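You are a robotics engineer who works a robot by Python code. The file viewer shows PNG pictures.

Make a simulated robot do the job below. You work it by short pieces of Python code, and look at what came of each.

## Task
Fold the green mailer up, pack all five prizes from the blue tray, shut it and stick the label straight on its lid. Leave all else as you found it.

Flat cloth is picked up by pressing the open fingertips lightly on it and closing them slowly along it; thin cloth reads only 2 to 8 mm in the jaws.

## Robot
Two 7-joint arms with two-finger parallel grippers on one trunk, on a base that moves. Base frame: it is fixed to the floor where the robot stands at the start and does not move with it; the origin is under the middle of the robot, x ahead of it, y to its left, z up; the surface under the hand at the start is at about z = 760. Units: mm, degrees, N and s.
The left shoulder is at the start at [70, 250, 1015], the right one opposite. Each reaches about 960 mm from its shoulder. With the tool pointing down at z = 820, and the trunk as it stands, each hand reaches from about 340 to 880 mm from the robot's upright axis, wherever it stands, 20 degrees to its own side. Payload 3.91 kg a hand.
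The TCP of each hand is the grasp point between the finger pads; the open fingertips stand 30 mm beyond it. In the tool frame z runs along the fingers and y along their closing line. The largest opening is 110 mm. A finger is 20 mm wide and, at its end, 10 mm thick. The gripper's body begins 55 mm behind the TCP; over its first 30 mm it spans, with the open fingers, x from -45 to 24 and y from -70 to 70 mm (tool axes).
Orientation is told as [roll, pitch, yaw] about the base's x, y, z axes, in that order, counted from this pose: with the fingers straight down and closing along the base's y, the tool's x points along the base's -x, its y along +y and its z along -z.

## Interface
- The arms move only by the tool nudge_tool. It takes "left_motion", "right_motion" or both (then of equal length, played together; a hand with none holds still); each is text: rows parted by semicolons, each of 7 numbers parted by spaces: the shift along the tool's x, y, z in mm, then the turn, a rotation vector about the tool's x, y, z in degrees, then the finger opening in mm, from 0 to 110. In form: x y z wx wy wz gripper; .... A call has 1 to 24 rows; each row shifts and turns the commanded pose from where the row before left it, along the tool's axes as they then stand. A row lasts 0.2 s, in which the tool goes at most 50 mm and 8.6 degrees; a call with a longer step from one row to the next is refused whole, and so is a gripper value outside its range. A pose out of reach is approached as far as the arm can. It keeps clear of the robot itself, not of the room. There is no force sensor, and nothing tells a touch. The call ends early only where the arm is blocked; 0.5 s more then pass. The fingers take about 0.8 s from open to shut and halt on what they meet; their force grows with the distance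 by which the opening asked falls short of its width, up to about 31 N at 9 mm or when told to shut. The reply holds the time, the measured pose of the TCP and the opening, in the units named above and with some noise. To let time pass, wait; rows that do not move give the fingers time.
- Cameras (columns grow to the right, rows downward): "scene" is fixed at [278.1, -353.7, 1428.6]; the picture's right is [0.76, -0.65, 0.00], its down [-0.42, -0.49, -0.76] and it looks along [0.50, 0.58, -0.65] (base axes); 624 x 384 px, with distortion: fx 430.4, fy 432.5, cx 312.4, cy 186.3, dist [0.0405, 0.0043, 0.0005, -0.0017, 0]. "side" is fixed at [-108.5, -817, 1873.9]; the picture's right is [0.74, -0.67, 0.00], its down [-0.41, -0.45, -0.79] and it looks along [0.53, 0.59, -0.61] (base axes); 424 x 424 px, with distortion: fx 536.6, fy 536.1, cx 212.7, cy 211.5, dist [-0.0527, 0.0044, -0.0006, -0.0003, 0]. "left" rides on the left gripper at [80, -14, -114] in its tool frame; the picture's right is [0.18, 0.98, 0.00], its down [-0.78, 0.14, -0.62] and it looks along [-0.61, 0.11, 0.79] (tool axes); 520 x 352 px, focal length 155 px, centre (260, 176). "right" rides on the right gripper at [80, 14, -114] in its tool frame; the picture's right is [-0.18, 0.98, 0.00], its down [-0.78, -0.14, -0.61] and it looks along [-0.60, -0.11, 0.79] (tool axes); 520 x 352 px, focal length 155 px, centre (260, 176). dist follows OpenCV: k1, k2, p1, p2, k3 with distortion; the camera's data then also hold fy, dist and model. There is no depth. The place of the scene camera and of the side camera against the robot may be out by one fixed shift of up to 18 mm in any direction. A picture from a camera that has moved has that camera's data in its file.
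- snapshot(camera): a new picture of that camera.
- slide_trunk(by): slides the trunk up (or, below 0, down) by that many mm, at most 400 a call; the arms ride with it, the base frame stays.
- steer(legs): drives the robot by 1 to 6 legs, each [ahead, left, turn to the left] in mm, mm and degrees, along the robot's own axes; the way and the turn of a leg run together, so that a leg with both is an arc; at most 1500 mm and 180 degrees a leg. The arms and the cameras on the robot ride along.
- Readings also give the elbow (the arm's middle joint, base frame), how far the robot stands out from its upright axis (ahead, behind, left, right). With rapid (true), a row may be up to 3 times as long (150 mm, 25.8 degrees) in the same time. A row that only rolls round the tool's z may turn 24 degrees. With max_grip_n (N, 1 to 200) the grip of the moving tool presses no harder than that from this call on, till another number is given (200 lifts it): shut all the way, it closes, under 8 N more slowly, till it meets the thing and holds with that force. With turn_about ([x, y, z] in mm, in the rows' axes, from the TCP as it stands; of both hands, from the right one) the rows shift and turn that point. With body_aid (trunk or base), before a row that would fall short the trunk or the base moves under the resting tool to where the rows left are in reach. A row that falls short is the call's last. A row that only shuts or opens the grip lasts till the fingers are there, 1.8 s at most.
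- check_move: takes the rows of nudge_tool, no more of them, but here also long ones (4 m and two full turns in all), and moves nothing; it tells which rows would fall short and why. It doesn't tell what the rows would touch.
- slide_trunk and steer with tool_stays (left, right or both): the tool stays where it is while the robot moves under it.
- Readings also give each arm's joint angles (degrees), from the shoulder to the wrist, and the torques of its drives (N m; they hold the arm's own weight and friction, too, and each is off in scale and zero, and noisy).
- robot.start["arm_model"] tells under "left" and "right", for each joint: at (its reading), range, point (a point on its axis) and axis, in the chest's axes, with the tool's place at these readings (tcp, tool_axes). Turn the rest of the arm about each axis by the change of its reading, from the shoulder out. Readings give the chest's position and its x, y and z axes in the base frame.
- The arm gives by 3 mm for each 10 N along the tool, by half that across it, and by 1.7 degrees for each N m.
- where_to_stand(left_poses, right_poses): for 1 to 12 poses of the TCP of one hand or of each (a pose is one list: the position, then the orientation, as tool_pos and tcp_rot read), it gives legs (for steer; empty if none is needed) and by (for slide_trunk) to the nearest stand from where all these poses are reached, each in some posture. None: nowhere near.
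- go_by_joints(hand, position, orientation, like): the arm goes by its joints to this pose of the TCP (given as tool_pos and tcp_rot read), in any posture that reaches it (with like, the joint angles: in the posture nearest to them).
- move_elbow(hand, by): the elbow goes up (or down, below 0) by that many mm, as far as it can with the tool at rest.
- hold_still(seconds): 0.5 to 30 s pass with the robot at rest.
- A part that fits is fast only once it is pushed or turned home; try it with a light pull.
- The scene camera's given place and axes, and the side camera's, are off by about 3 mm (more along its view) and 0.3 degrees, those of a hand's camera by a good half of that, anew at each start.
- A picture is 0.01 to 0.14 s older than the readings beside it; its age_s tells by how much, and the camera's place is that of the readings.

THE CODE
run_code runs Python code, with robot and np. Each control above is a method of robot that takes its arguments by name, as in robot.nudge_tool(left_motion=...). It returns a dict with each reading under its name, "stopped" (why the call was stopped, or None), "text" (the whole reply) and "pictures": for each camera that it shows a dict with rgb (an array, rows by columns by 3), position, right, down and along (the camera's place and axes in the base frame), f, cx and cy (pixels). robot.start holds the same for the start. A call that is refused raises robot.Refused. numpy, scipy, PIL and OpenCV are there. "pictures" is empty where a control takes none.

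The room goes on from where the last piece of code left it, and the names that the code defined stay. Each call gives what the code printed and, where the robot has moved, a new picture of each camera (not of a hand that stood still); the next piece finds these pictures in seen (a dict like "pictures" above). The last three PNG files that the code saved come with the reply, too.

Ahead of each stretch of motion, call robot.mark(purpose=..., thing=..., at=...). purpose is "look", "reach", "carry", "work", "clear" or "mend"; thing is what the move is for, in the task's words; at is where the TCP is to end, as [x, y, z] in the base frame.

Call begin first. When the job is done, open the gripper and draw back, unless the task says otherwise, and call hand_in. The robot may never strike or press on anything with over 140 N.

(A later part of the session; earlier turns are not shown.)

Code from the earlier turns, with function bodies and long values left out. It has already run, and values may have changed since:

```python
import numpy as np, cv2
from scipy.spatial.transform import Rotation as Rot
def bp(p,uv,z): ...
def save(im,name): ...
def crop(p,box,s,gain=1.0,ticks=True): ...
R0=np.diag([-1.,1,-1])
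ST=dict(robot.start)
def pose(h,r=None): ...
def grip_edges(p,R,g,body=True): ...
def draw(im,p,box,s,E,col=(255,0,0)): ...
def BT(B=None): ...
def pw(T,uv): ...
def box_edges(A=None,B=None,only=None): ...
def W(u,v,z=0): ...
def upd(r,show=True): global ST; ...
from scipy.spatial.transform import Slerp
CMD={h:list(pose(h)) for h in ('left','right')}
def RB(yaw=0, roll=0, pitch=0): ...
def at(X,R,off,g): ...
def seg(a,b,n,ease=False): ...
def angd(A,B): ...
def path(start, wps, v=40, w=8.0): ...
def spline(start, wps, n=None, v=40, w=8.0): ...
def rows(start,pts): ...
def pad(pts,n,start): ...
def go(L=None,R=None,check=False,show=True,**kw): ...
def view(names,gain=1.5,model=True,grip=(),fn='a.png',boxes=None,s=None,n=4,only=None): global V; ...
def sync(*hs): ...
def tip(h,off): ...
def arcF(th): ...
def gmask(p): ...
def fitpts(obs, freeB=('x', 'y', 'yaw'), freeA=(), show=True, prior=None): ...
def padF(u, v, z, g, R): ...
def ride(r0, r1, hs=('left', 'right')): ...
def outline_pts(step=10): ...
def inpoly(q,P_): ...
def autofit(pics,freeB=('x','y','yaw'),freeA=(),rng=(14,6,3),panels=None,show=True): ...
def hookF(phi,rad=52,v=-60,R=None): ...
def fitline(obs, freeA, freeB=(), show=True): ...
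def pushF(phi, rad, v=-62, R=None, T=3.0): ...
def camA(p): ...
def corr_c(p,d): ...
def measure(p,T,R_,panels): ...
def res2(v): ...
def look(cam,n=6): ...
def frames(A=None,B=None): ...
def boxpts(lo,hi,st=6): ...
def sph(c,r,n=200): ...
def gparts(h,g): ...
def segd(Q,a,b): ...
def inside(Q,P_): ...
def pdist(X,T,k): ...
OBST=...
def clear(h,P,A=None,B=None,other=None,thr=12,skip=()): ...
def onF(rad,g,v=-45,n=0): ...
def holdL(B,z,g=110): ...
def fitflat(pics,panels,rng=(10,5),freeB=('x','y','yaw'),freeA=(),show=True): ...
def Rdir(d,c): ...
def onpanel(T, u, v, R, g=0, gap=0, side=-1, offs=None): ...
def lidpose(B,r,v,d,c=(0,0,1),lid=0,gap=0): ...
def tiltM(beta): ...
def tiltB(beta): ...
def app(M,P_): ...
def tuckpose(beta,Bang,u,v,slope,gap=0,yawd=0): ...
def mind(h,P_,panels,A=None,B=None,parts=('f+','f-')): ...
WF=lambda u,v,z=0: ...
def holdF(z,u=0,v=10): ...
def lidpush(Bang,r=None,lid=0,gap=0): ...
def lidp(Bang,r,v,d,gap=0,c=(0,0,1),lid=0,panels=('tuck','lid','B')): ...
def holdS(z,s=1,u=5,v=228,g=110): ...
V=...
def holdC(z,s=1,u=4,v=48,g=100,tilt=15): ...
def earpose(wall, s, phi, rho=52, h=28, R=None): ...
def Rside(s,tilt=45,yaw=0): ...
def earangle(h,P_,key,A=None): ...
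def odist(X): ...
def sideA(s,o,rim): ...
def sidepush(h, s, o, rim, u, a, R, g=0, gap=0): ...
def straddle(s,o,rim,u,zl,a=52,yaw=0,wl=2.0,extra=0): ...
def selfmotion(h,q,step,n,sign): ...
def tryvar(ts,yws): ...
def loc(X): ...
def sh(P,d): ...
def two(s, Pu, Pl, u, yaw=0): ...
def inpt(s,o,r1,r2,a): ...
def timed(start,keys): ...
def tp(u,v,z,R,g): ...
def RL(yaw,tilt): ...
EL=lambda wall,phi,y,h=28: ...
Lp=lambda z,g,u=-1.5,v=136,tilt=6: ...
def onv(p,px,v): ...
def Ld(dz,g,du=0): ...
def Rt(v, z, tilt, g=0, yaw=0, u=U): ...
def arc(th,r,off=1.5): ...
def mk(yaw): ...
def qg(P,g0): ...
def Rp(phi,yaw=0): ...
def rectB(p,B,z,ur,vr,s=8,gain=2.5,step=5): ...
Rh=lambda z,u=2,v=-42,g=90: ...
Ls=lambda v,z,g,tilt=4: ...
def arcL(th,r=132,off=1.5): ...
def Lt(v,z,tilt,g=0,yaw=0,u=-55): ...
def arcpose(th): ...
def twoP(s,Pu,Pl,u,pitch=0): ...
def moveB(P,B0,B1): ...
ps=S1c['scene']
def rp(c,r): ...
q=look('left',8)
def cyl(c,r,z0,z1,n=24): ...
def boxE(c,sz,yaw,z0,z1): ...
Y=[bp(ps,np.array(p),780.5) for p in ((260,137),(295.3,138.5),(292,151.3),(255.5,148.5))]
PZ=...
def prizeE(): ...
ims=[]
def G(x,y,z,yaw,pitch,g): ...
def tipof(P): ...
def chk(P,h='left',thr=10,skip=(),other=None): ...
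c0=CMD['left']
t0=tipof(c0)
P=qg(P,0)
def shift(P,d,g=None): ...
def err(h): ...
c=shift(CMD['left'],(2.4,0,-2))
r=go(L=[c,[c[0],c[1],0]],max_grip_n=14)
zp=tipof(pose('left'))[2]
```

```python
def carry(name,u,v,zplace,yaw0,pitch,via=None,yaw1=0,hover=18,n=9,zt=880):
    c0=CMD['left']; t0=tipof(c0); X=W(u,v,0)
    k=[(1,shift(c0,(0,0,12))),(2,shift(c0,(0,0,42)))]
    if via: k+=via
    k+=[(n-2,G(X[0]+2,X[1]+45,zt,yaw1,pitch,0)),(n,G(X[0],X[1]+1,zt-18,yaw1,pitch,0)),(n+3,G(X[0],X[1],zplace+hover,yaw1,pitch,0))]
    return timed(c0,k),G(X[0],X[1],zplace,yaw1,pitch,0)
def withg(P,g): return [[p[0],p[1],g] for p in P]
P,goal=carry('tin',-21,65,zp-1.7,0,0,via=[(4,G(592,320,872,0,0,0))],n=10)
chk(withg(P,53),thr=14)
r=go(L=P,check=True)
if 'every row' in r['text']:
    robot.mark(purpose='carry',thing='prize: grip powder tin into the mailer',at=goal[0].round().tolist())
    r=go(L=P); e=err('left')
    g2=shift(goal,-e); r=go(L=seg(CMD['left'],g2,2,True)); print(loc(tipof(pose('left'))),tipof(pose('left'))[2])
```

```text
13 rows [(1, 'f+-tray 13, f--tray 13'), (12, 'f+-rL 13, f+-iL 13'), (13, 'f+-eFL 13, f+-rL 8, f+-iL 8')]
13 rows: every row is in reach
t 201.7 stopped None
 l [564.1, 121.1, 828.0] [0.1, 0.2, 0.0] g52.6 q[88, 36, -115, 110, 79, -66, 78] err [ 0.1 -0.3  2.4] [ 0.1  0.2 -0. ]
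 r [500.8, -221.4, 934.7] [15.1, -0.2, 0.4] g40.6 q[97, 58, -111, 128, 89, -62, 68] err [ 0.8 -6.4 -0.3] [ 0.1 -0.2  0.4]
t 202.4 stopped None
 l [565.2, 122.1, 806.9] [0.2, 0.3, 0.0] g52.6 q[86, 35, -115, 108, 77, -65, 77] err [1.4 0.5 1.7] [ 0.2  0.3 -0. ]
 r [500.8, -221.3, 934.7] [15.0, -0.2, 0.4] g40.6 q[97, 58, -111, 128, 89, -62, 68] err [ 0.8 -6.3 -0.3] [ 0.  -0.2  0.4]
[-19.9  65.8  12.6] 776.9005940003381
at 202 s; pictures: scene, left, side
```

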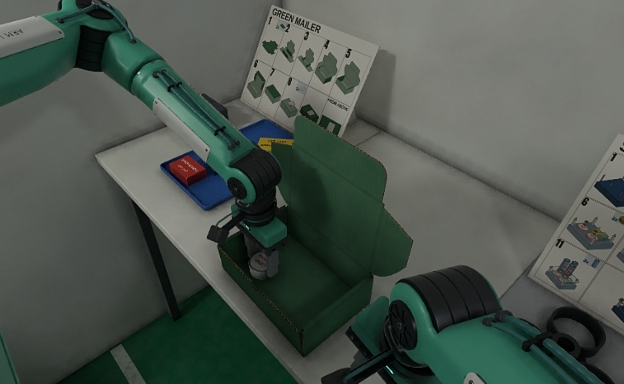

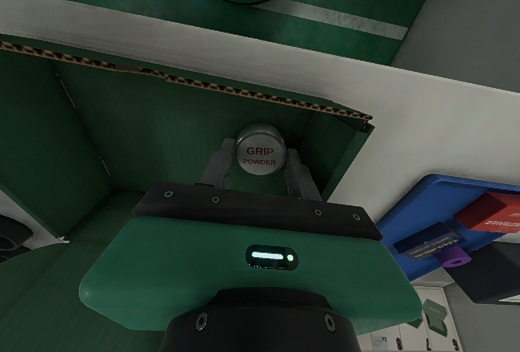

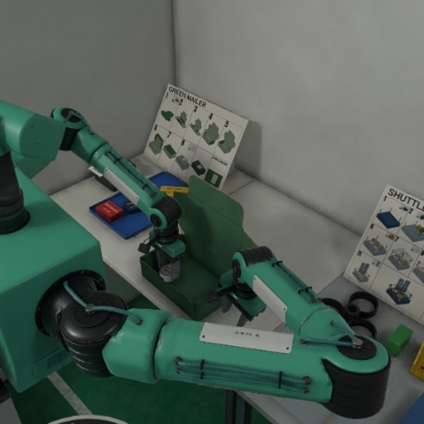

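```python
import inspect
view(['scene'],fn='a.png',boxes={'scene':(120,40,520,384)},model=False)
view(['left'],fn='b.png',model=False,boxes={'left':(0,0,520,352)})
view(['side'],fn='c.png',model=False,boxes={'side':(80,80,380,380)})
print(OBST)
```

```text
{'tray': ((558, 338, 760), (900, 570, 776)), 'stand': ((645, 590, 760), (800, 740, 836)), 'card': ((915, 300, 760), (1100, 735, 1080)), 'card2': ((940, -700, 760), (1100, -222, 1080)), 'wall': ((0, 735, 0), (1200, 800, 2000)), 'back': ((1100, -900, 0), (1200, 800, 2000)), 'rings': ((740, -420, 760), (945, -240, 800)), 'peg': ((620, -420, 760), (680, -360, 815))}
at 202 s; pictures: a.png, b.png, c.png
```

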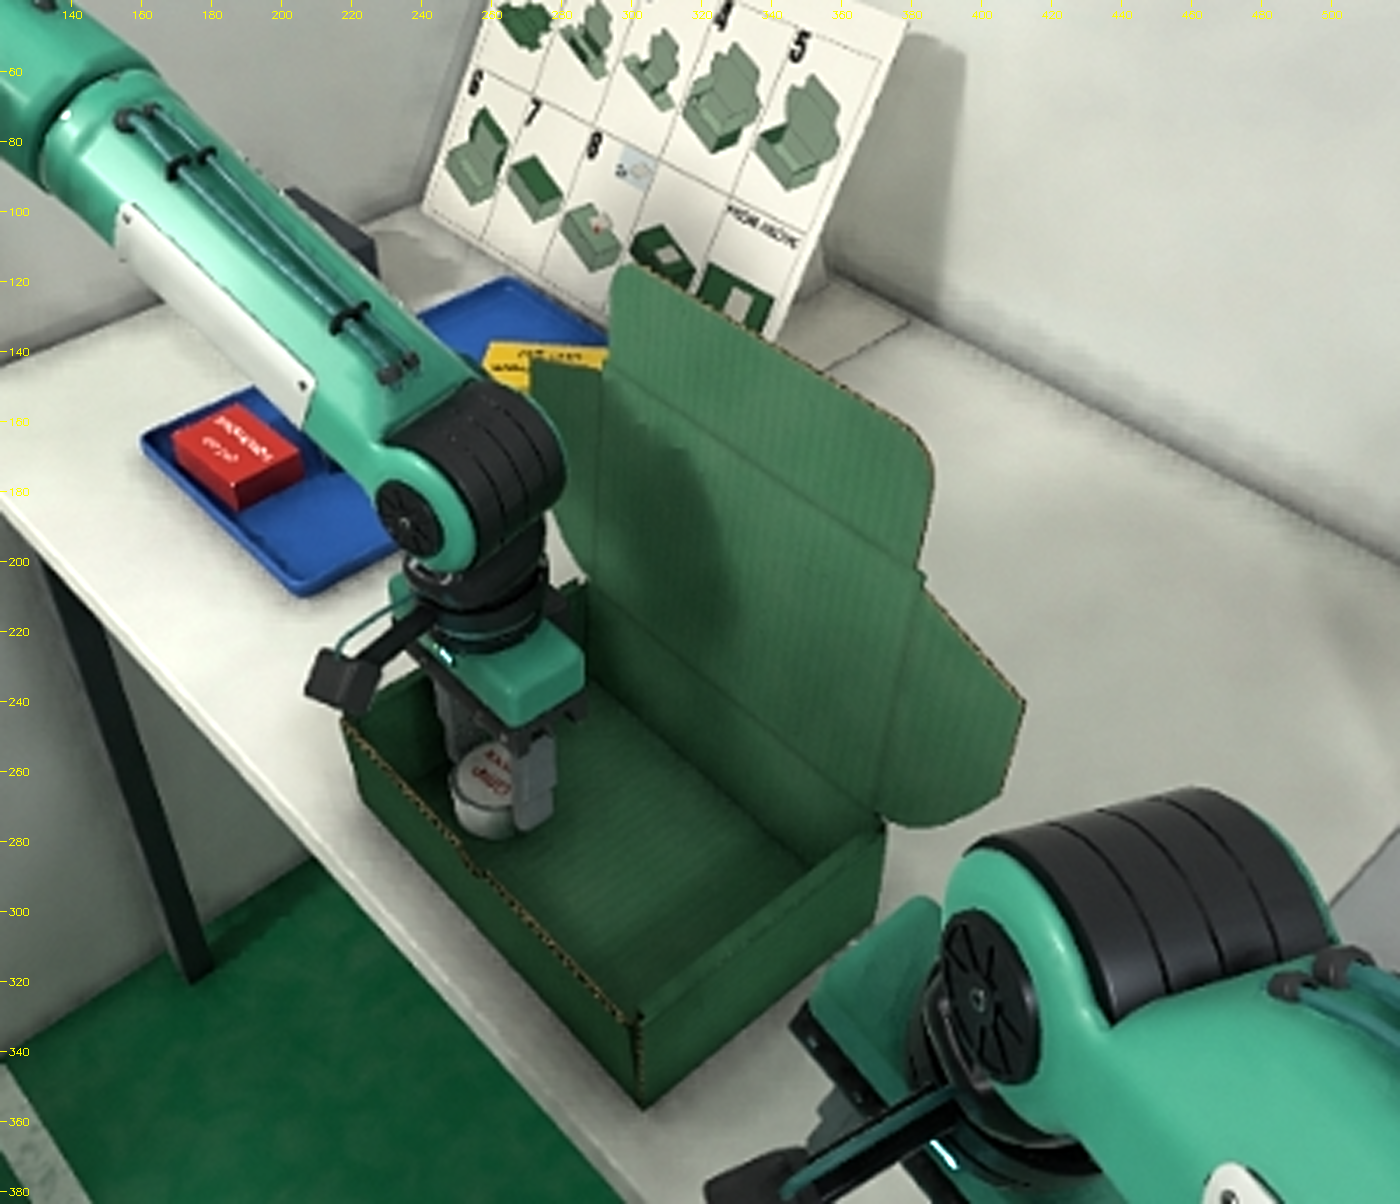

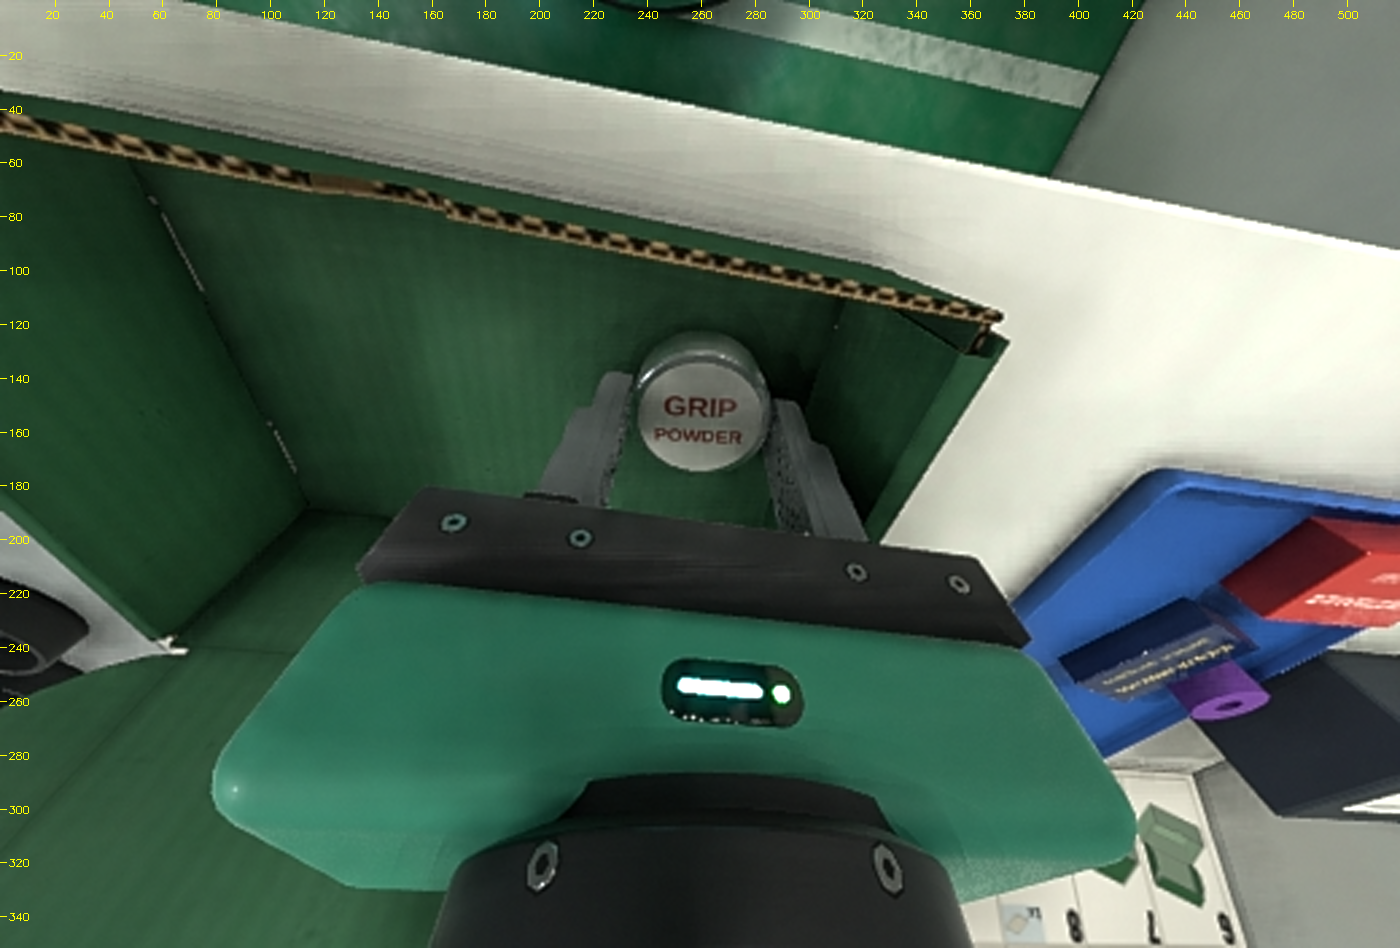

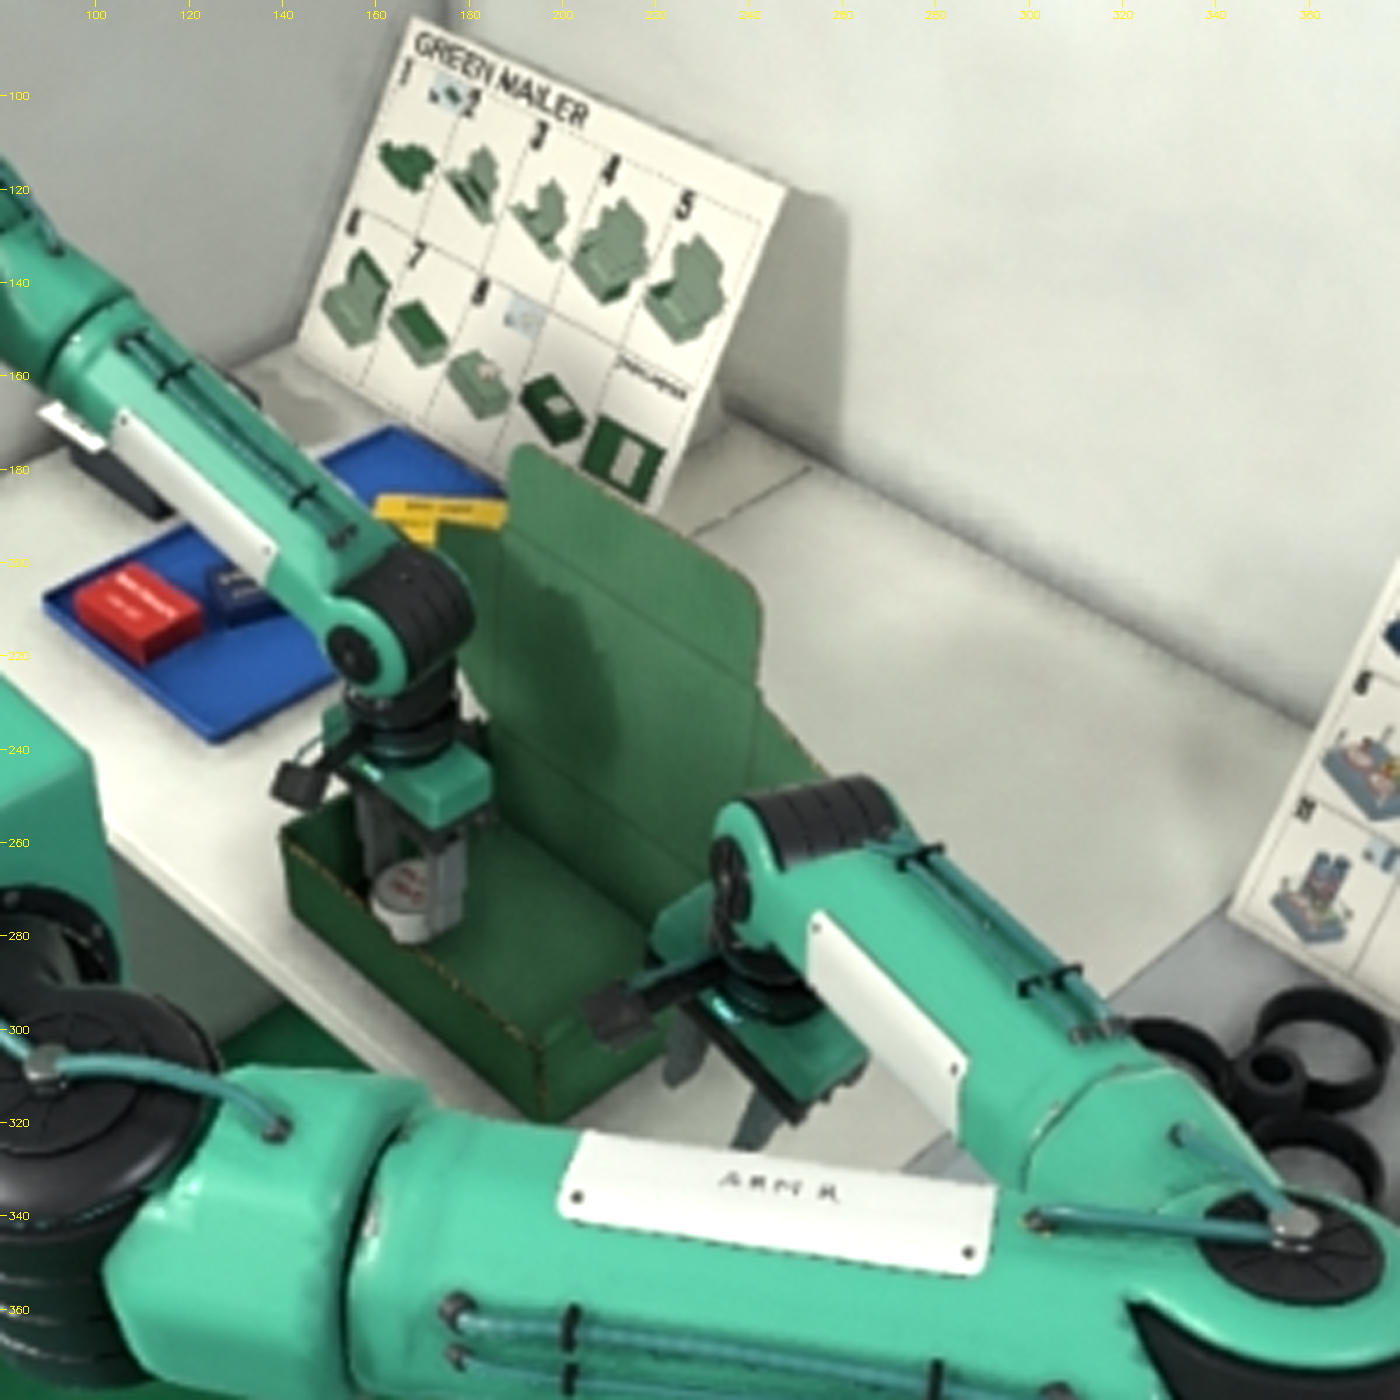

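```python
c0=CMD['left']
rel=[[c0[0],c0[1],63.0]]
c1=rel[-1]
k=[(1,shift(c1,(0,0,14))),(2,shift(c1,(0,0,46))),(4,G(566,150,884,0,0,63)),(7,G(592,275,886,0,0,63)),(10,G(660,395,880,-6,0,63)),(13,G(712,505,850,-12,0,63)),(16,G(722.7,533.3,808,-15,0,63))]
P=rel+timed(c1,k)
chk(P)
r=go(L=P,check=True)
```

```text
17 rows [(1, 'f+-eFL 8, f+-oL 10, f+-rL 3, f+-iL 3'), (2, 'f+-eFL 8, f+-oL 10, f+-rL 3, f+-iL 3'), (3, 'f+-rL 8, f+-iL 8'), (17, 'f+-stand 9')]
17 rows: every row is in reach
at 202 s; pictures: scene, side
```

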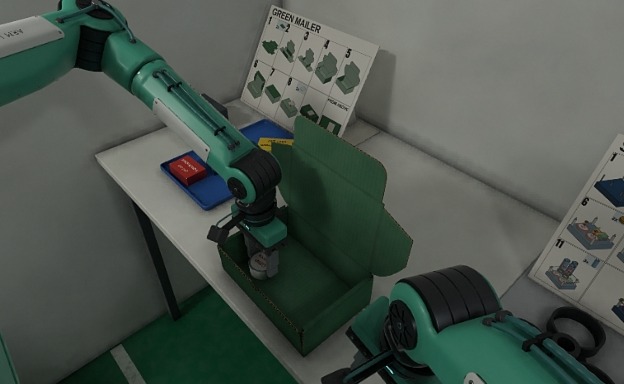

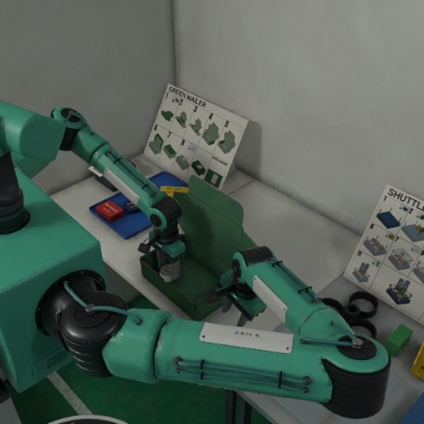

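```python
P=withg(P,60.0)
robot.mark(purpose='clear',thing='tin prize in the mailer',at=P[3][0].round().tolist())
go(L=P[:1],show=False)
robot.mark(purpose='reach',thing='purple roll prize',at=P[-1][0].round().tolist())
go(L=P[1:])
p=look('left',4); V['left']=p
b=(130,60,390,240); im=crop(p,b,5,1.4); draw(im,p,b,5,prizeE()); draw(im,p,b,5,grip_edges(*pose('left'),body=False),(0,255,255)); save(im,'a.png')
```

```text
t 207.5 stopped None
 l [722.7, 533.5, 838.7] [-0.1, 0.3, -14.7] g60.3 q[86, 55, -111, 62, 100, -67, -9] err [0.  0.2 0.7] [-0.   0.3  0.3]
 r [499.1, -219.2, 936.5] [15.0, -0.2, 0.4] g40.6 q[96, 58, -111, 128, 88, -62, 68] err [-0.9 -4.2  1.5] [ 0.  -0.2  0.4]
at 208 s; pictures: scene, left, side, a.png
```

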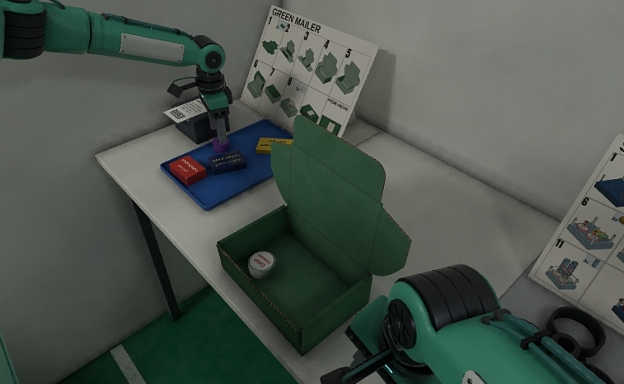

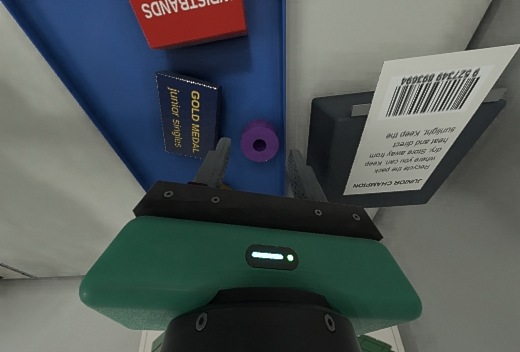

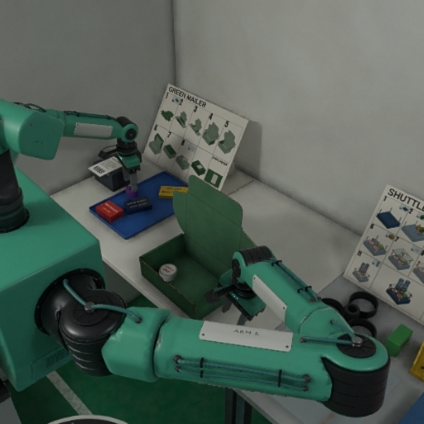

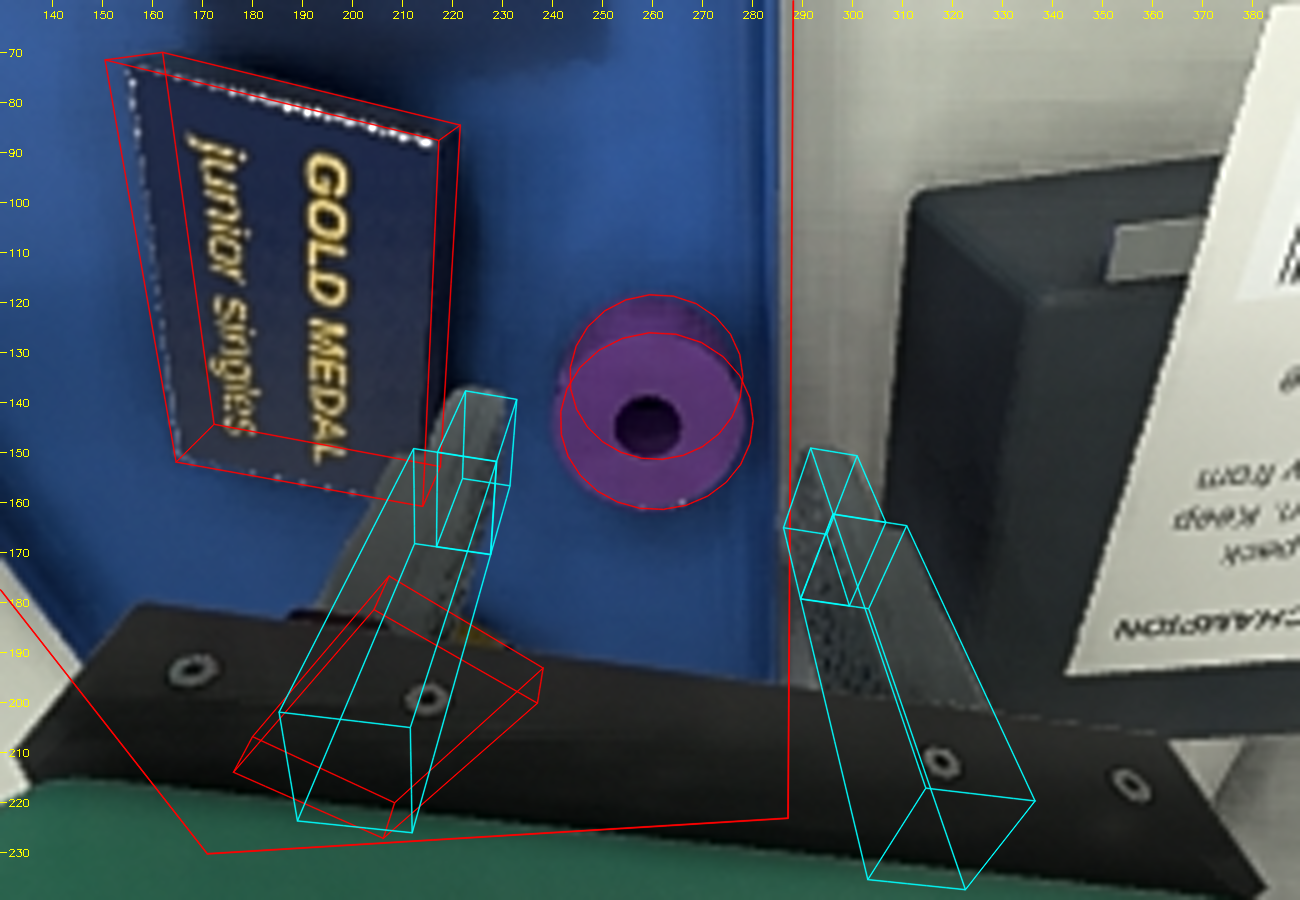

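```python
LB1={c:look(c,10) for c in ('left','scene','side')}
b=(295,20,520,230); save(crop(LB1['left'],b,6,1.3),'a.png')
b=(150,85,240,155); save(crop(LB1['scene'],b,15,1.7),'b.png')
b=(75,140,145,205); save(crop(LB1['side'],b,18,1.7),'c.png')
```

```text
at 208 s; pictures: a.png, b.png, c.png
```

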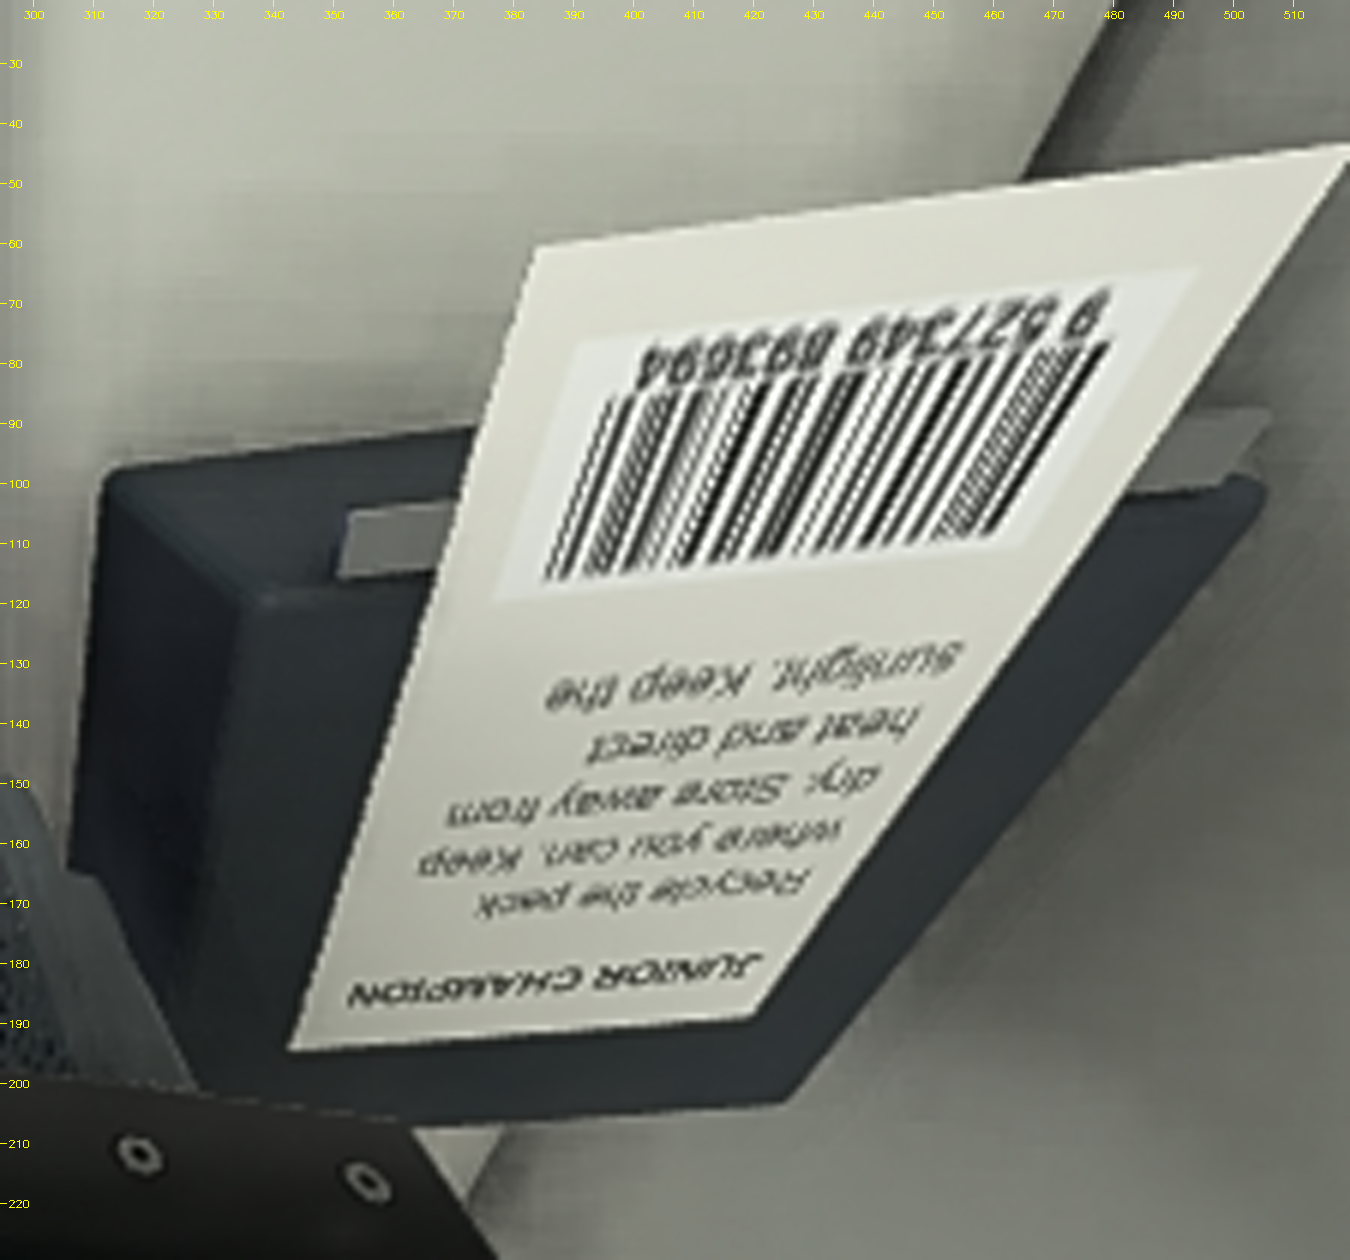

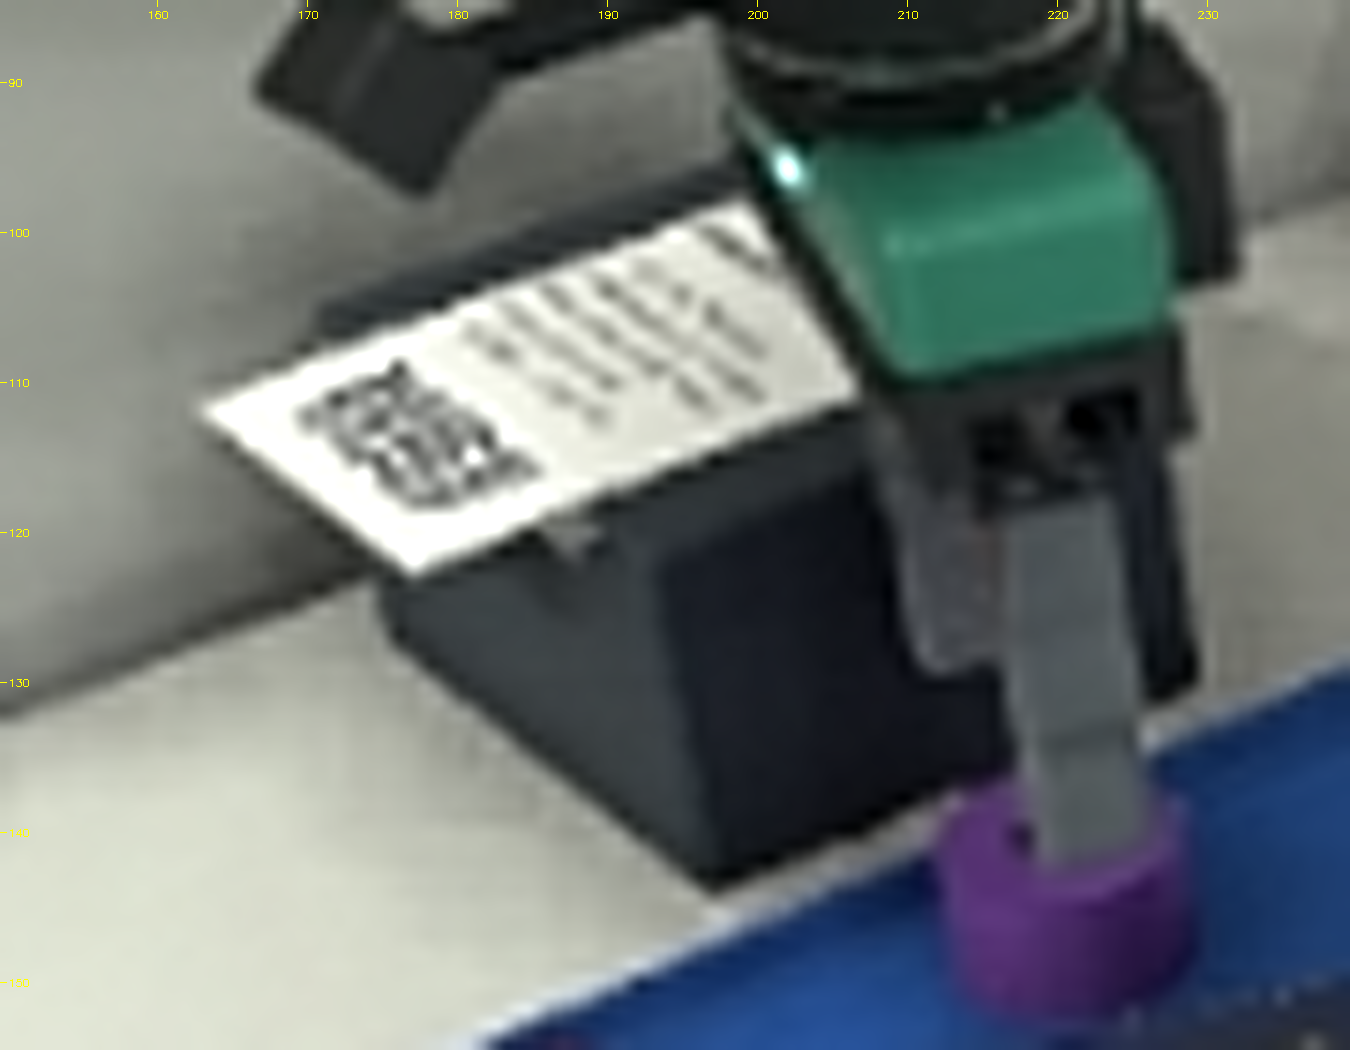

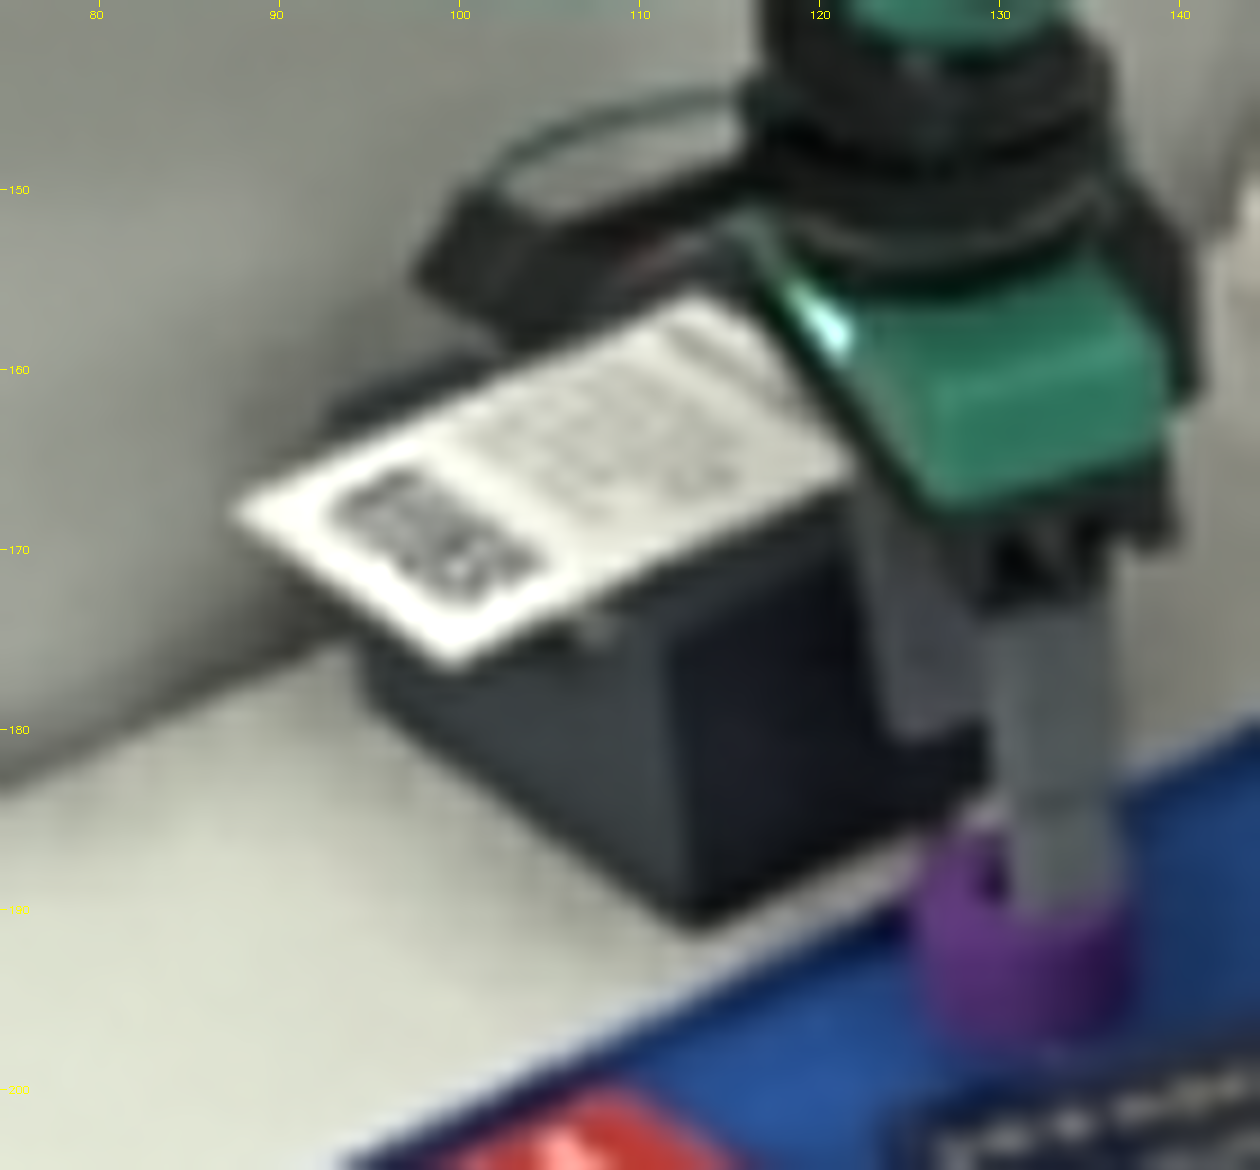

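```python
g=G(722.4,532.0,777.3,-15,0,60.0)
robot.mark(purpose='reach',thing='purple roll prize',at=g[0].round().tolist())
P=seg(CMD['left'],g,2,ease=True)
P=P+[P[-1]]+withg([P[-1]],0.0)
go(L=P,max_grip_n=14)
view(['left'],model=False,boxes={'left':(130,60,390,240)})
```

```text
t 209.7 stopped None
 l [722.9, 530.3, 806.5] [-0.1, 0.2, -14.7] g41.1 q[83, 53, -112, 59, 101, -64, -10] err [ 0.5 -1.7 -0.8] [-0.   0.2  0.3]
 r [499.1, -219.5, 936.5] [15.0, -0.2, 0.4] g40.6 q[96, 58, -111, 128, 88, -61, 68] err [-0.9 -4.5  1.5] [ 0.  -0.2  0.4]
at 210 s; pictures: scene, left, side, a.png
```

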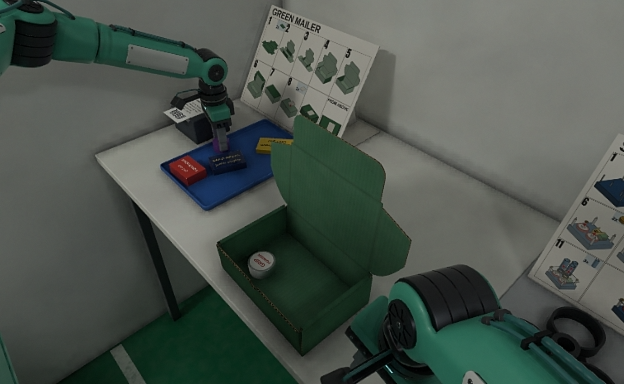

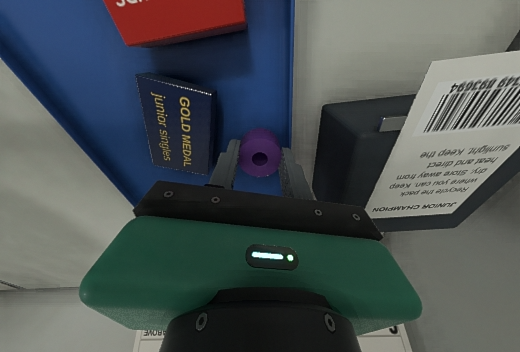

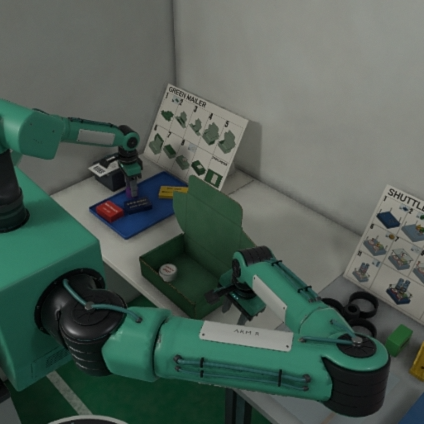

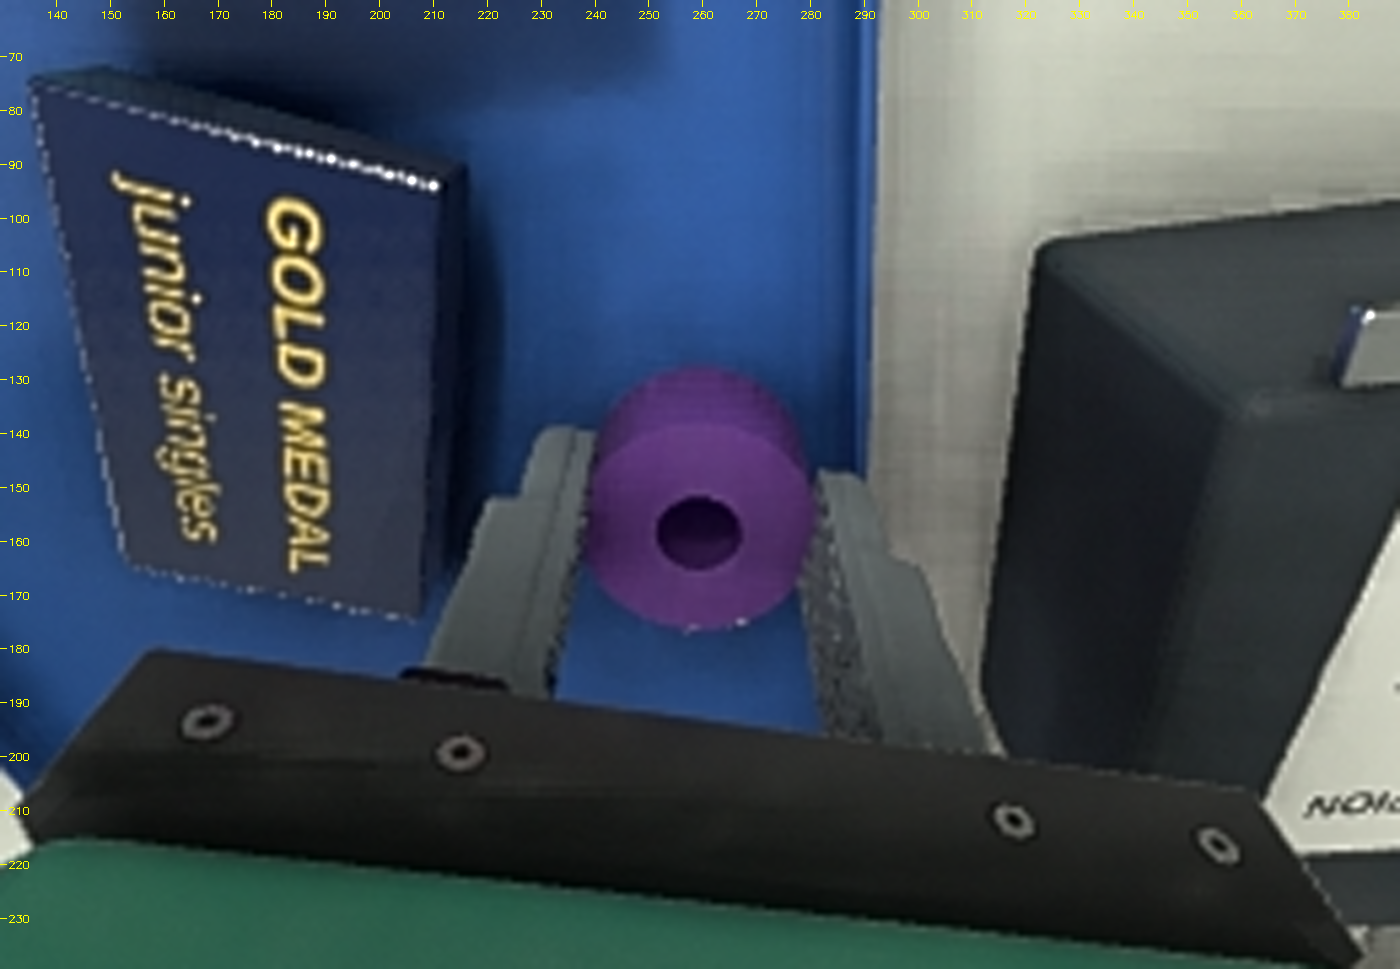

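```python
LB2={'left':look('left',8)}
zp=tipof(pose('left'))[2]-1.7
via=[(5,G(678,440,872,-8,0,0)),(8,G(600,305,884,0,0,0)),(11,G(570,180,884,0,0,0))]
P,goal=carry('roll',-21,-4,zp,-15,0,via=via,n=15)
chk(P)
robot.mark(purpose='carry',thing='purple roll prize',at=goal[0].round().tolist())
go(L=P)
e=err('left'); goal[0]=goal[0]-e*np.array([1,1,1]); 
P=seg(CMD['left'],goal,2,ease=True)
go(L=P); print(loc(tipof(pose('left'))),tipof(pose('left')),zp)
view(['left'],model=False)
```

```text
TOO FAST 56.2 2.7
18 rows []
Traceback (most recent call last):
  File "code156", line 8, in <module>
    go(L=P)
    ~~^^^^^
  File "code15", line 54, in go
    r=robot.nudge_tool(**{h+'_motion':rows(CMD[h],p[i:i+m]) for h,p in PP.items()},**kw)
Refused: row 7 steps farther than a row can; nothing moved
at 210 s; pictures: scene, side
```

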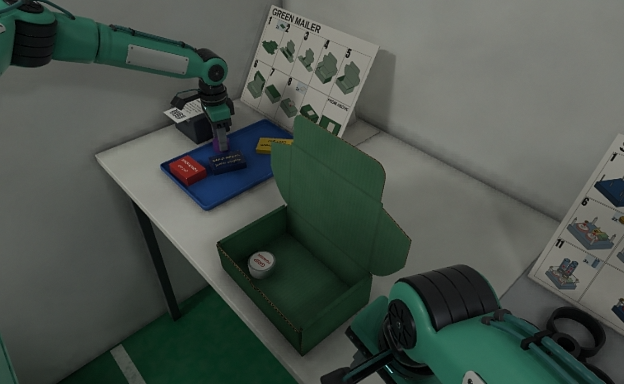

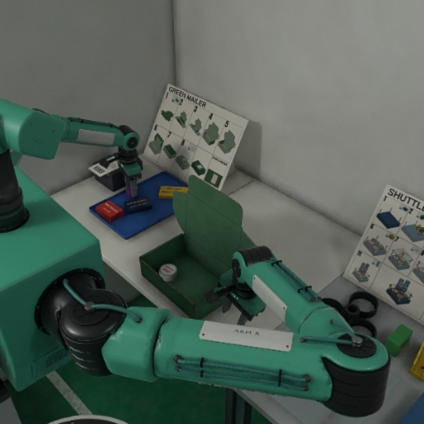

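```python
from scipy.interpolate import PchipInterpolator
def flow(start,wps,v=44,w=7.5,a0=14,a1=12):
    # smooth path through way points, with a soft start and stop
    L=[start]+wps
    d=[max(np.linalg.norm(b[0]-a[0]),angd(a[1],b[1])*v/w,1.0) for a,b in zip(L,L[1:])]
    s=np.r_[0,np.cumsum(d)]; f=PchipInterpolator(s,np.array([np.r_[l[0],l[2]] for l in L])); sl=Slerp(s,Rot.from_matrix([l[1] for l in L]))
    n=2
    while True:
        st=np.minimum(np.minimum(a0*(1+1.1*np.arange(n)),a1*(1+1.1*np.arange(n)[::-1])),v)
        if st.sum()>=s[-1]:
            ts=np.minimum(np.cumsum(st)*s[-1]/st.sum(),s[-1]); out=[[f(t)[:3],sl(t).as_matrix(),float(np.clip(f(t)[3],0,110))] for t in ts]
            Q=[start]+out
            if all(np.linalg.norm(b[0]-a[0])<49.3 and angd(a[1],b[1])<8.5 for a,b in zip(Q,Q[1:])): return out
        n+=1
X=W(-21,-4,0); c0=CMD['left']
wp=[shift(c0,(0,-2,40)),G(678,440,872,-8,0,0),G(600,305,884,0,0,0),G(570,180,884,0,0,0),G(X[0],X[1]+25,872,0,0,0),G(X[0],X[1],835,0,0,0),G(X[0],X[1],zp+14,0,0,0)]
P=flow(c0,wp); chk(P); goal=G(X[0],X[1],zp,0,0,0)
robot.mark(purpose='carry',thing='purple roll prize',at=goal[0].round().tolist())
go(L=P)
goal[0]=goal[0]-err('left')
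P=seg(CMD['left'],goal,2,ease=True)
go(L=P); print(loc(tipof(pose('left'))),tipof(pose('left')),zp)
view(['left'],model=False)
```

```text
18 rows []
t 214.4 stopped None
 l [563.7, 56.2, 821.8] [-0.1, 0.2, 0.1] g41.1 q[86, 26, -114, 106, 79, -66, 83] err [-0.5  3.8  3. ] [-0.1  0.2  0.1]
 r [499.8, -220.9, 936.5] [15.1, -0.2, 0.4] g40.6 q[97, 58, -111, 128, 88, -62, 68] err [-0.2 -5.9  1.5] [ 0.1 -0.2  0.4]
t 215.2 stopped None
 l [564.8, 51.5, 805.1] [0.0, 0.2, 0.2] g41.1 q[85, 25, -114, 104, 78, -66, 83] err [0.1 3.  3.3] [-0.   0.2  0.2]
 r [499.5, -220.7, 936.8] [15.1, -0.3, 0.4] g40.6 q[96, 58, -111, 128, 88, -62, 68] err [-0.5 -5.7  1.8] [ 0.1 -0.3  0.4]
[-20.5  -4.9  10.8] [564.6952811   51.49963446 775.10018277] 774.8002284625892
at 215 s; pictures: scene, left, side, a.png
```

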